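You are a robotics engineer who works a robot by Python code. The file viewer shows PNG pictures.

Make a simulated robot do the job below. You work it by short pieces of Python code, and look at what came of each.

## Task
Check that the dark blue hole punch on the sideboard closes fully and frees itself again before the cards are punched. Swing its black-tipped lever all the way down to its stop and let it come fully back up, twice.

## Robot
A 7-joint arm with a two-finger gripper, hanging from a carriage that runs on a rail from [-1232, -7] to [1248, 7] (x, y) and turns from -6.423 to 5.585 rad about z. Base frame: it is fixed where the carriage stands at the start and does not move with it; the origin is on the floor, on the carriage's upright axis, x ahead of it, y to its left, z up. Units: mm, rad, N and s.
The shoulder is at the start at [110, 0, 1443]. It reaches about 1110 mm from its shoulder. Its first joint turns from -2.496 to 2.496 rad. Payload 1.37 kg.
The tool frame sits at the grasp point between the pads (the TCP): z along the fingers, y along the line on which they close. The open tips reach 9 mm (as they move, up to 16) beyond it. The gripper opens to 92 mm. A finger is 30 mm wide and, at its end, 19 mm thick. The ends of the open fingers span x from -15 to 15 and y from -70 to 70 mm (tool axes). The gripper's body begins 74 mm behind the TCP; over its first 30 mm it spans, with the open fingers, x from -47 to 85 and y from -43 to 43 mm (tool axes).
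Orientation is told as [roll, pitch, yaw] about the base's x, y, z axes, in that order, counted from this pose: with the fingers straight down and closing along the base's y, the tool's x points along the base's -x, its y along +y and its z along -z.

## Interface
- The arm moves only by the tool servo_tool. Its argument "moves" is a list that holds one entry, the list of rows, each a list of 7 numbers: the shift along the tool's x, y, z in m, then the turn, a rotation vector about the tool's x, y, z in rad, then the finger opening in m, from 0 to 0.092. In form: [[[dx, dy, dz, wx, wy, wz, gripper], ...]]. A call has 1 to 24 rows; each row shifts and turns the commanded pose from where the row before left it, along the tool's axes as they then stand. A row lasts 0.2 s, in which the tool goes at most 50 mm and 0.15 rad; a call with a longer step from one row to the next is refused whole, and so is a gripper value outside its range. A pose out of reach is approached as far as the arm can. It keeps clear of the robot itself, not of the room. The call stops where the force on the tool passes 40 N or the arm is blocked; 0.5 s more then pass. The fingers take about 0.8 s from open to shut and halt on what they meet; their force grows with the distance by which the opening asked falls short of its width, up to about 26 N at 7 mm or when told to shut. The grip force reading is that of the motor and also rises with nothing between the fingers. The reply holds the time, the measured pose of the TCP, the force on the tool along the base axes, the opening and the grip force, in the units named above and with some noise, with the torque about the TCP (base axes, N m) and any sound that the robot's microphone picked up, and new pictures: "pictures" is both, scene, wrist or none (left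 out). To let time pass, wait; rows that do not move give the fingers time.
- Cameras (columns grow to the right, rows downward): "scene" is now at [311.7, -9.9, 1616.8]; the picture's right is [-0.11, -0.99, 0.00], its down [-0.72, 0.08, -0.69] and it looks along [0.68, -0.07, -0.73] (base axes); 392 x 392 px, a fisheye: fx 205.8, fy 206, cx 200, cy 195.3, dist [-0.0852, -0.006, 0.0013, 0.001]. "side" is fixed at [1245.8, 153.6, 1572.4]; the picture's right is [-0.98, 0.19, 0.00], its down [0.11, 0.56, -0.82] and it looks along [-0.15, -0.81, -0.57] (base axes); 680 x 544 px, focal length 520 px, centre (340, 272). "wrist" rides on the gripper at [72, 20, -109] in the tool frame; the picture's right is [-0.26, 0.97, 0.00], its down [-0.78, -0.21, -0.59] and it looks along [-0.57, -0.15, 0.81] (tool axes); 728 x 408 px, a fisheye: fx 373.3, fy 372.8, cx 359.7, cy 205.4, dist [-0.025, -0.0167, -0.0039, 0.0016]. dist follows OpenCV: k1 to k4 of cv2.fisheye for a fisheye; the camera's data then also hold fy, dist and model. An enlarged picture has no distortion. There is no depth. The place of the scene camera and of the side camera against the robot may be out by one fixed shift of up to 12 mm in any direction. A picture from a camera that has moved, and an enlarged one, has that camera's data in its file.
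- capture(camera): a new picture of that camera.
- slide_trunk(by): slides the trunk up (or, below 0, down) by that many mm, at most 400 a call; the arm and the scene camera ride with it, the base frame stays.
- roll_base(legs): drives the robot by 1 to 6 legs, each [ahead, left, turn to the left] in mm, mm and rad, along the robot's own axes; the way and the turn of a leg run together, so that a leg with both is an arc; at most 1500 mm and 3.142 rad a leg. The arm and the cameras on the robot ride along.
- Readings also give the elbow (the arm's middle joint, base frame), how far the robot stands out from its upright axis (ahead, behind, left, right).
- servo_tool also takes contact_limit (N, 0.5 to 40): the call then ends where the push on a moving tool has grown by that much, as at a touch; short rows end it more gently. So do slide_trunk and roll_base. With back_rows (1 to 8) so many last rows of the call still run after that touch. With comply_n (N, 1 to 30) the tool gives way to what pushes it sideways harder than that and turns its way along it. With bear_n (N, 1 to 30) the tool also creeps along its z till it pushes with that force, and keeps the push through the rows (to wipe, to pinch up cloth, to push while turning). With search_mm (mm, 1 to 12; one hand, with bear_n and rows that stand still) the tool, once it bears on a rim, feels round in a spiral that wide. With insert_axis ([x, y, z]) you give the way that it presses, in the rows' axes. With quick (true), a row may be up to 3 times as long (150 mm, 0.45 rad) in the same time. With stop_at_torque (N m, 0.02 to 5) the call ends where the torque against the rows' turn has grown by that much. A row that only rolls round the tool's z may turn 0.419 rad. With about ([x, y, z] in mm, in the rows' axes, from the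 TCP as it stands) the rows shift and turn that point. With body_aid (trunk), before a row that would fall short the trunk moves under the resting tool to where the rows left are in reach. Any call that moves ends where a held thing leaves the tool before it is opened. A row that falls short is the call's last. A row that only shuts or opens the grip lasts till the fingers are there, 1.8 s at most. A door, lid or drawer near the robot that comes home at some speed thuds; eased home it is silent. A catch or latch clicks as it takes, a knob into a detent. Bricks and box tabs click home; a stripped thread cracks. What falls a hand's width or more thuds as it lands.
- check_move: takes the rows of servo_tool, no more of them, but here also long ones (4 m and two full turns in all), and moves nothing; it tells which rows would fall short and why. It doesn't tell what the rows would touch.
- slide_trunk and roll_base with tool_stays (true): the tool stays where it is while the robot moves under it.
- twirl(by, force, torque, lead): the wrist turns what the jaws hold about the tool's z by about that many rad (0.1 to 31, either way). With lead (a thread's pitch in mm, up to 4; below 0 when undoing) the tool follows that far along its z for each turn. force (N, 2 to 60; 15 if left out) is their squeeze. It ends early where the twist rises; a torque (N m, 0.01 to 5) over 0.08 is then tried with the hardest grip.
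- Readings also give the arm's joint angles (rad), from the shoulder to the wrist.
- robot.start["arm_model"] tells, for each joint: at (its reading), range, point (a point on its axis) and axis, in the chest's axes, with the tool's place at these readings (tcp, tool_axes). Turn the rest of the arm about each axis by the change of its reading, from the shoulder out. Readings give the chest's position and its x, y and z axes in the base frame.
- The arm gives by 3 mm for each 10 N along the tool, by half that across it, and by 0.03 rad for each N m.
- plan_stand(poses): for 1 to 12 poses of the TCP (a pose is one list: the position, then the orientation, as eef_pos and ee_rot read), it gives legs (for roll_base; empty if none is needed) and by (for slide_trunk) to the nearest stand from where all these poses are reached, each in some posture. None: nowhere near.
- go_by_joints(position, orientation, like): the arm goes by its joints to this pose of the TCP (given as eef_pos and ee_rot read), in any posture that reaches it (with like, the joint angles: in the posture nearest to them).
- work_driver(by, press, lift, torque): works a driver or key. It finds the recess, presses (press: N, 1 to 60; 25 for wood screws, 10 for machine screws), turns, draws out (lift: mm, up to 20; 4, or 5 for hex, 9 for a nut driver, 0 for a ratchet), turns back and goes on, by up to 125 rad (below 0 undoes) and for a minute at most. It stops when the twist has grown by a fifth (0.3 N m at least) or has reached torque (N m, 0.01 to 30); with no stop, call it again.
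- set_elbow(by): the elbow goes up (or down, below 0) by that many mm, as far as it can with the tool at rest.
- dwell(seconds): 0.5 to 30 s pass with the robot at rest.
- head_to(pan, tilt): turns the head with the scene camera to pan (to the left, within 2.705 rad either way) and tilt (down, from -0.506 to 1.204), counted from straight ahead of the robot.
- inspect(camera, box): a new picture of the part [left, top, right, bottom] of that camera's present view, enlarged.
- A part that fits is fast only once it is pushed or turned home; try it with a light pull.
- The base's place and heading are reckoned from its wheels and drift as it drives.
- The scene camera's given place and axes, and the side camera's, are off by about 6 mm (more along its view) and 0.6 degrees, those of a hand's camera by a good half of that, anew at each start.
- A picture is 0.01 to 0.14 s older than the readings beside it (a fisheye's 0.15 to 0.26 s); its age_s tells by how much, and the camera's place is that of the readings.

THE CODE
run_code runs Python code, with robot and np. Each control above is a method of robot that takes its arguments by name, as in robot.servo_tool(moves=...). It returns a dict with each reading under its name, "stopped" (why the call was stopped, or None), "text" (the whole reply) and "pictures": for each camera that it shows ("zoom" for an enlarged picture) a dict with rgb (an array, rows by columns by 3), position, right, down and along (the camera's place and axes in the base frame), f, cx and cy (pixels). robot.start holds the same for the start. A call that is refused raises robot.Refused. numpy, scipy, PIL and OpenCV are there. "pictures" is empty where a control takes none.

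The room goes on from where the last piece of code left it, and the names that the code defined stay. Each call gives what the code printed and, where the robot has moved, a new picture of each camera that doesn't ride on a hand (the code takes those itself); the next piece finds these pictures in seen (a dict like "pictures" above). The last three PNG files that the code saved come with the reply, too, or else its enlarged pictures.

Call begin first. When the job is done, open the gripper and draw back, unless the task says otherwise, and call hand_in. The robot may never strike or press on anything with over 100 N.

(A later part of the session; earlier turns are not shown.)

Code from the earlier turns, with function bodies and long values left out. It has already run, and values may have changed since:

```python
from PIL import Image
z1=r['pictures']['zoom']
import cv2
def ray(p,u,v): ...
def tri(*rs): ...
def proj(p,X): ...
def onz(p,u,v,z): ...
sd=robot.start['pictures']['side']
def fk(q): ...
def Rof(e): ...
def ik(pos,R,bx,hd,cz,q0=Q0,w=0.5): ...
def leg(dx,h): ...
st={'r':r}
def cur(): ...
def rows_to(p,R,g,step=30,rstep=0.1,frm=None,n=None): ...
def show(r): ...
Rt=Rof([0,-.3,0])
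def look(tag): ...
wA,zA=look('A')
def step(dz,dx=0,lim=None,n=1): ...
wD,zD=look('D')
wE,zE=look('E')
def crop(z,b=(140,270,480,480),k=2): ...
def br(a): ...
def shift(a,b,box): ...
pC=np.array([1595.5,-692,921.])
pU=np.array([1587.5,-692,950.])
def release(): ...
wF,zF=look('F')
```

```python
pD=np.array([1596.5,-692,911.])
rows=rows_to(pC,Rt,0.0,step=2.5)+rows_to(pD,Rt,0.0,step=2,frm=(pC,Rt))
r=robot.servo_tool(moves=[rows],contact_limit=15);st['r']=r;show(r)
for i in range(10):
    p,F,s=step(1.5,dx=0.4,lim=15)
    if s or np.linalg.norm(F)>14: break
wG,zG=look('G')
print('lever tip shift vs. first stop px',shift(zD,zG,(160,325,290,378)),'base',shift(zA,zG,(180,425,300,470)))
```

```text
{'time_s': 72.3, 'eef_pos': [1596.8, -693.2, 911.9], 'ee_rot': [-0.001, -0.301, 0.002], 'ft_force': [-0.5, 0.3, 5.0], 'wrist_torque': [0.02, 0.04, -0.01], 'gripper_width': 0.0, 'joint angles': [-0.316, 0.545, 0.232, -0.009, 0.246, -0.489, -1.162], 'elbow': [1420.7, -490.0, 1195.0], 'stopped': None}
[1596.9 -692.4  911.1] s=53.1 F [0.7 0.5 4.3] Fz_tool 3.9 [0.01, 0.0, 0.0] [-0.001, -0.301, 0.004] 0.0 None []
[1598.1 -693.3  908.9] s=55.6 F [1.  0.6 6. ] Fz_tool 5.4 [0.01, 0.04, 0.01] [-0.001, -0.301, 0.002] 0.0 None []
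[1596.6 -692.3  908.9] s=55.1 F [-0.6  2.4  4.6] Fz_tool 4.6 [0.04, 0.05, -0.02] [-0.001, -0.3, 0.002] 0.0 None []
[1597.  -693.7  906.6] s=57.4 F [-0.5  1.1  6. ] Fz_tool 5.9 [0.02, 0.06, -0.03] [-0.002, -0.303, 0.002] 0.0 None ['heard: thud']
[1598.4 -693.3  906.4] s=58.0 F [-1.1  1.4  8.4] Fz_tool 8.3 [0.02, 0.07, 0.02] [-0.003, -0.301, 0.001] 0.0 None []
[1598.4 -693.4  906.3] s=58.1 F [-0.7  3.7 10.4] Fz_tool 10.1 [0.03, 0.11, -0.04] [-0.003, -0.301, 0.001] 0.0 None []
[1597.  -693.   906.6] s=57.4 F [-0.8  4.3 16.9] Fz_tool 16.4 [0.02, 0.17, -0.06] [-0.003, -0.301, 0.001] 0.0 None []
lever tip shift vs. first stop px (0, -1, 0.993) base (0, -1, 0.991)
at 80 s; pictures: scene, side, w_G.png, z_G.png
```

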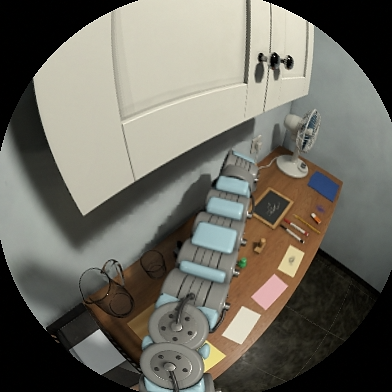

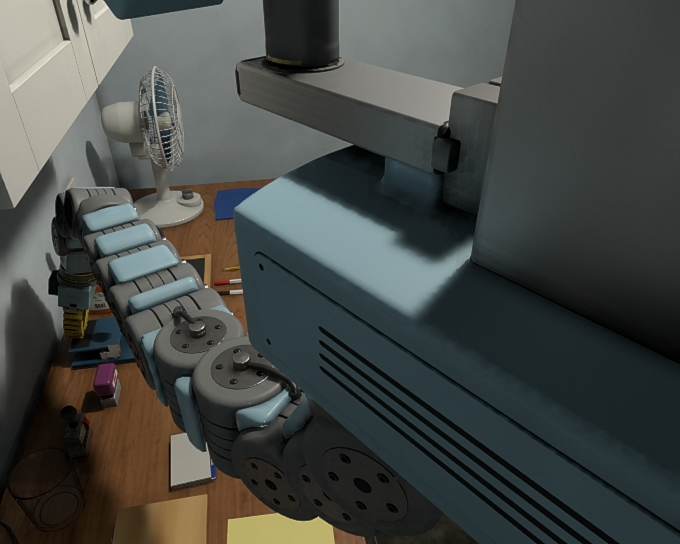

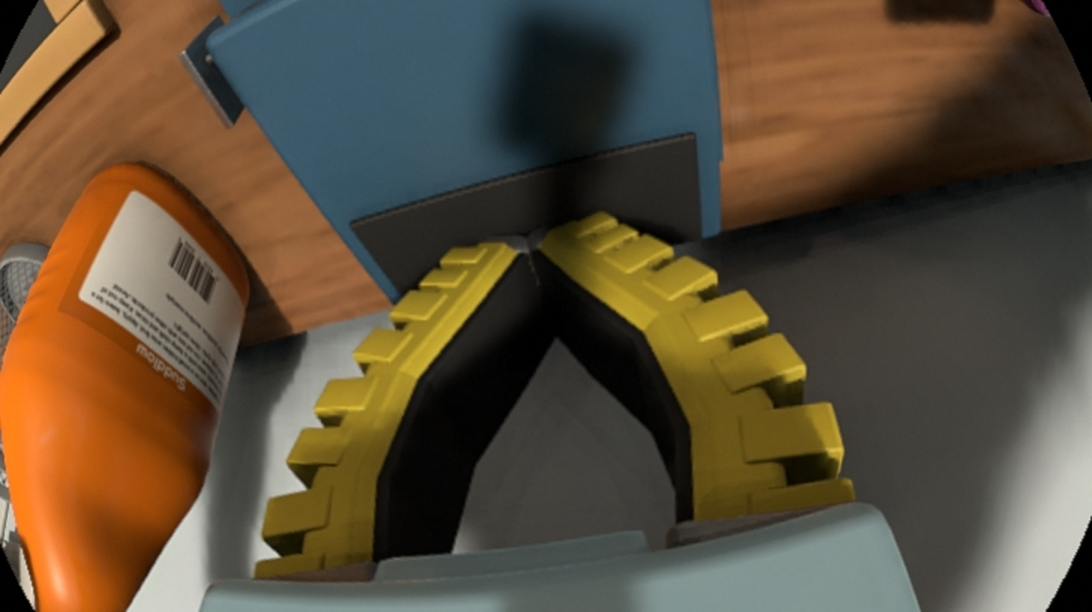

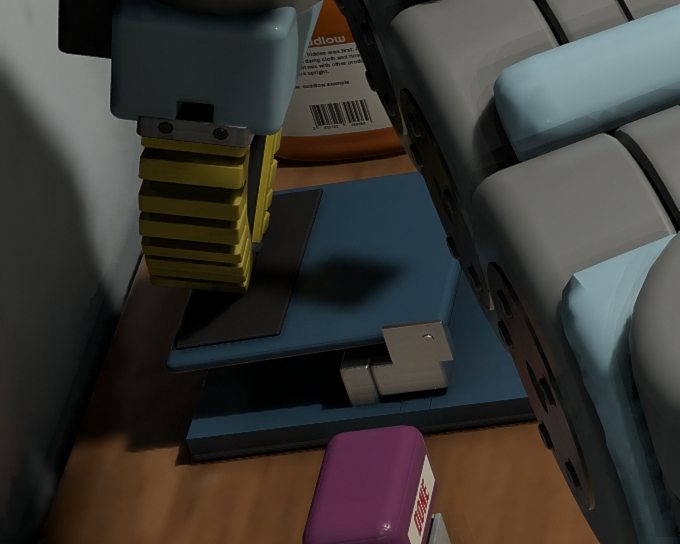

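```python
release()
rows=rows_to([1578,-692,975],Rt,0.0,step=8)
r=robot.servo_tool(moves=[rows]);st['r']=r;show(r)
r=robot.dwell(seconds=1.0);st['r']=r
wH,zH=look('H')
print('lever tip shift vs. rest px',shift(zA,zH,(150,255,300,312)),'base',shift(zA,zH,(180,425,300,470)))
```

```text
{'time_s': 83.9, 'eef_pos': [1587.9, -692.0, 943.8], 'ee_rot': [0.006, -0.296, 0.002], 'ft_force': [-0.2, 1.0, -0.2], 'wrist_torque': [0.0, 0.0, 0.0], 'gripper_width': 0.0, 'joint angles': [-0.349, 0.52, 0.262, 0.049, 0.279, -0.548, -1.141], 'elbow': [1414.8, -488.8, 1198.3], 'stopped': None}
[]
{'time_s': 85.4, 'eef_pos': [1587.7, -692.0, 943.5], 'ee_rot': [0.006, -0.296, 0.002], 'ft_force': [0.0, 1.0, -0.1], 'wrist_torque': [0.03, 0.02, 0.01], 'gripper_width': 0.0, 'joint angles': [-0.349, 0.52, 0.262, 0.049, 0.279, -0.548, -1.141], 'elbow': [1413.7, -488.8, 1199.6], 'stopped': None}
{'time_s': 87.0, 'eef_pos': [1576.7, -690.8, 974.1], 'ee_rot': [0.0, -0.302, 0.002], 'ft_force': [-0.5, -0.3, -0.3], 'wrist_torque': [0.01, 0.02, -0.02], 'gripper_width': 0.0, 'joint angles': [-0.408, 0.515, 0.311, 0.065, 0.298, -0.565, -1.162], 'elbow': [1407.3, -482.7, 1217.8], 'stopped': None}
lever tip shift vs. rest px (-1, -1, 0.994) base (0, -1, 0.996)
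at 88 s; pictures: scene, side, w_H.png, z_H.png
```

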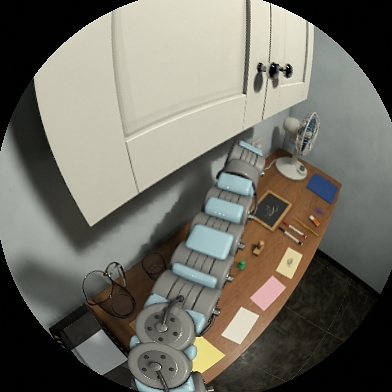

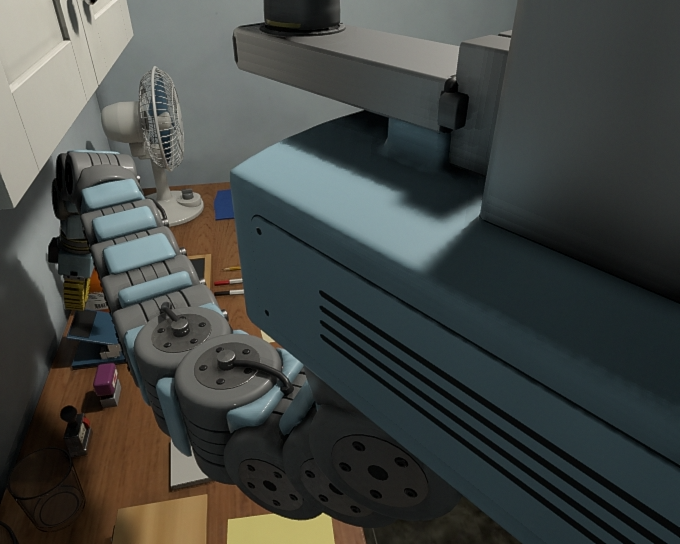

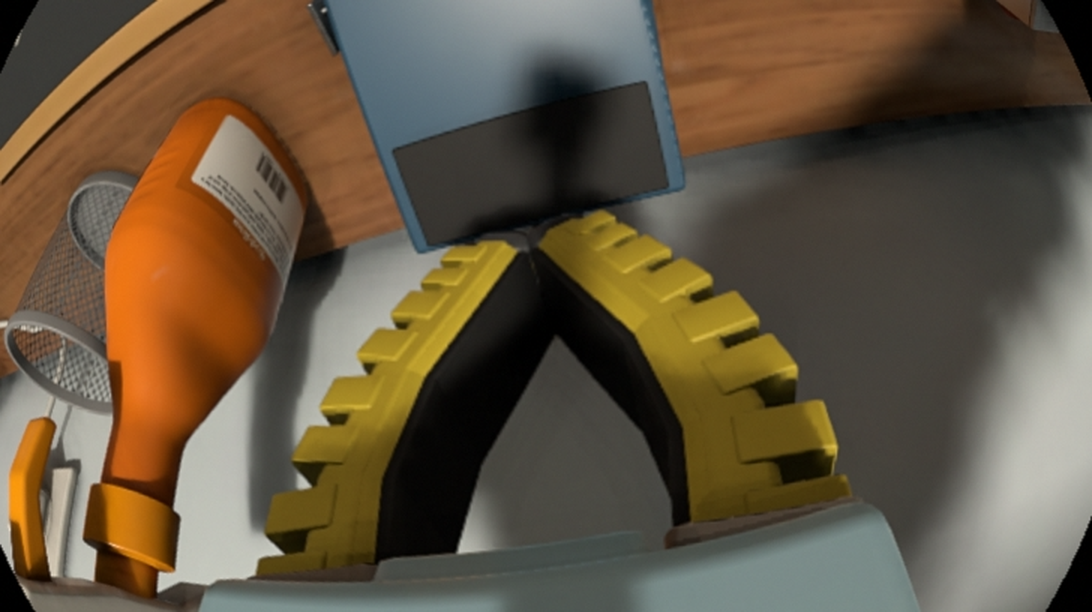

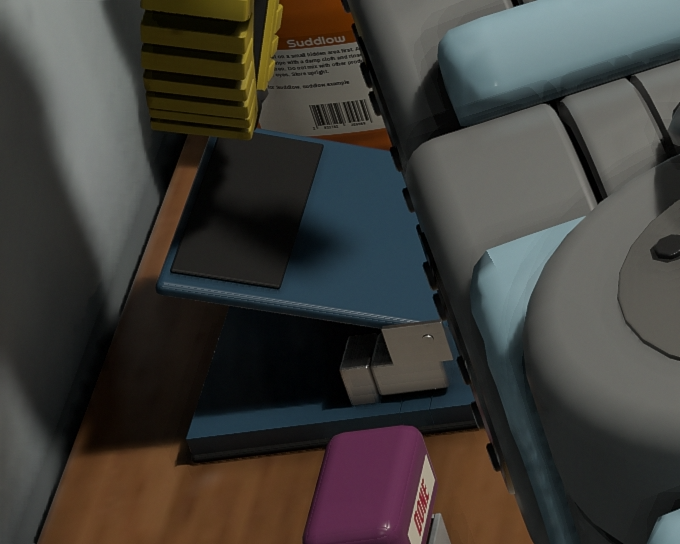

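```python
a=np.array([1480,-694,990.]);b=np.array([1400,-700,1000.])
rows=rows_to(a,Rt,0.0,step=15)+rows_to(b,Rt,0.0,step=20,frm=(a,Rt))
print(robot.check_move(moves=[rows])['text'])
r=robot.servo_tool(moves=[rows],contact_limit=10);st['r']=r;show(r);print(r['chest position'])
c=np.array([1330,-760,1005.]);d=np.array([1120,-790,1020.])
rows=rows_to(c,Rt,0.092,step=20)+rows_to(d,Rof([0,0,-0.8]),0.092,step=20,rstep=0.08,frm=(c,Rt))
print(len(rows),robot.check_move(moves=[rows])['text'])
```

```text
every row is in reach
{'time_s': 95.7, 'eef_pos': [1403.3, -699.3, 998.8], 'ee_rot': [-0.003, -0.304, -0.006], 'ft_force': [0.8, 0.6, -0.6], 'wrist_torque': [-0.01, 0.03, 0.01], 'gripper_width': 0.0, 'joint angles': [-0.634, 0.513, 0.623, 0.073, 0.349, -0.616, -1.51], 'elbow': [1317.2, -469.1, 1236.4], 'stopped': None}
[1079.7, 6.1, 1311.5]
16 every row is in reach
at 96 s; pictures: scene, side
```

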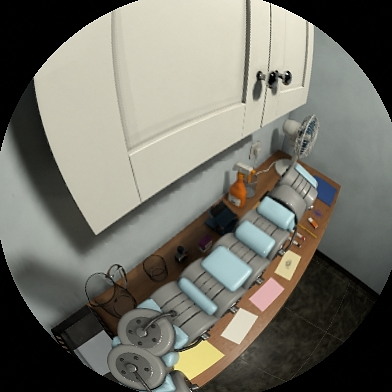

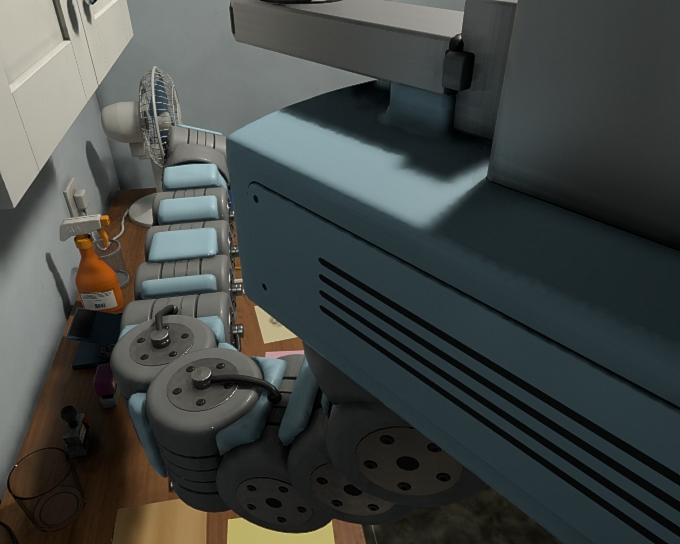

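```python
r=robot.servo_tool(moves=[rows]);st['r']=r;show(r)
r=robot.roll_base(legs=[leg(-330,r['robot x, y, heading'][2])]);st['r']=r;show(r)
zN=robot.inspect(camera='side',box=[50,285,170,385])['pictures']['zoom']
sN=robot.capture(camera='side')['pictures']['side']
Image.fromarray(np.hstack([z1['rgb'],zN['rgb']])).save('cmp.png')
Image.fromarray(np.hstack([sd['rgb'][:,:400],sN['rgb'][:,:400]])).save('cmp2.png')
print('lever',shift(z1,zN,(95,255,250,312)),'base',shift(z1,zN,(460,370,540,430)))
```

```text
{'time_s': 99.4, 'eef_pos': [1118.7, -792.1, 1021.3], 'ee_rot': [0.0, 0.007, -0.793], 'ft_force': [0.8, 0.4, -0.6], 'wrist_torque': [-0.02, 0.03, 0.0], 'gripper_width': 91.9, 'joint angles': [0.15, 0.56, 0.297, 0.044, -0.07, -0.614, -0.969], 'elbow': [1163.0, -569.6, 1277.4], 'stopped': None}
{'time_s': 101.8, 'eef_pos': [786.0, -793.2, 1021.0], 'ee_rot': [0.0, 0.008, -0.797], 'ft_force': [-0.1, 0.1, -1.1], 'wrist_torque': [0.04, 0.0, 0.03], 'gripper_width': 91.9, 'joint angles': [0.145, 0.559, 0.302, 0.045, -0.068, -0.614, -0.974], 'elbow': [834.0, -572.0, 1282.1], 'stopped': None}
lever (-2, -1, 0.944) base (-1, 0, 0.993)
at 102 s; pictures: scene, side, cmp.png, cmp2.png
```

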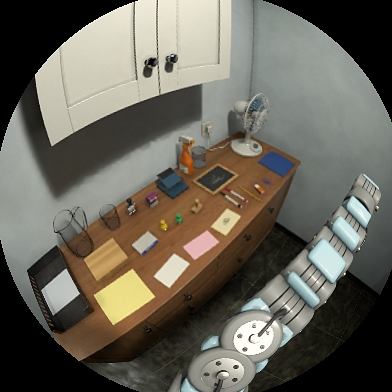

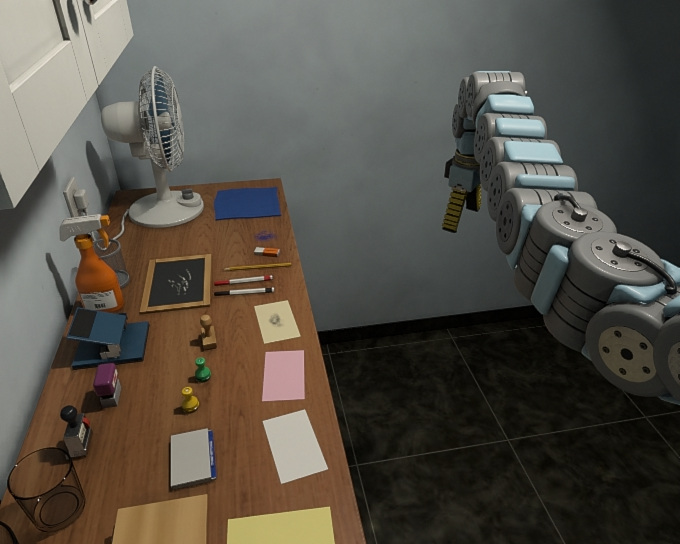

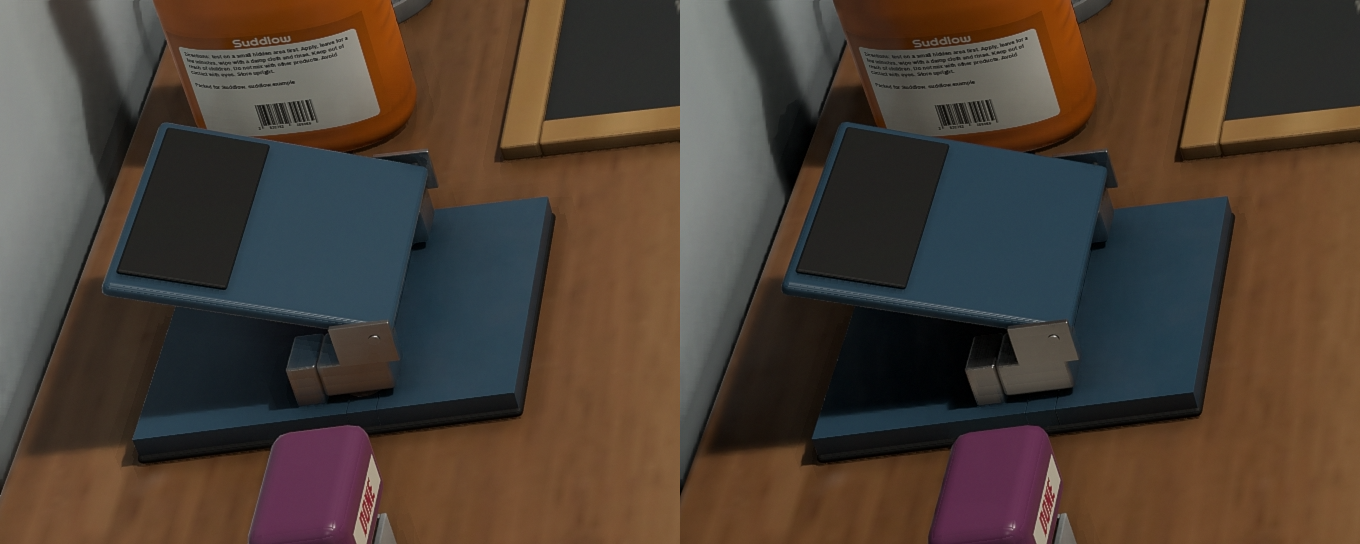

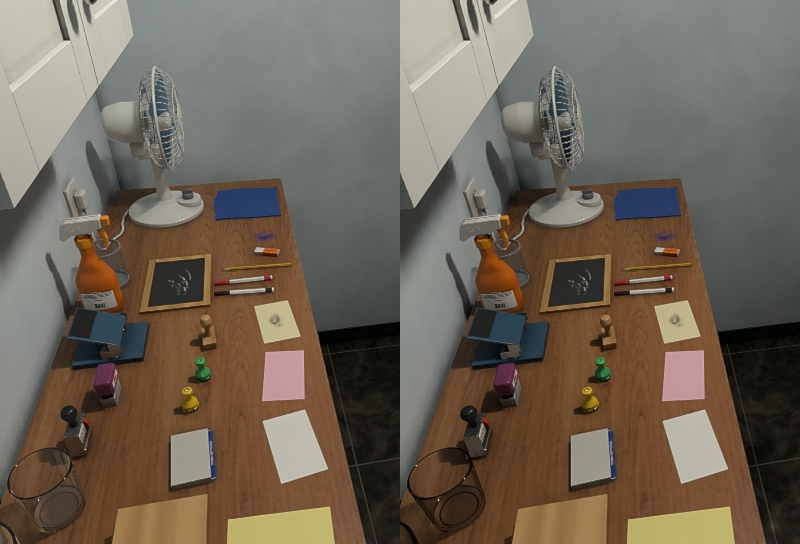

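Request:
hand_in()

```text
Handed in.
```

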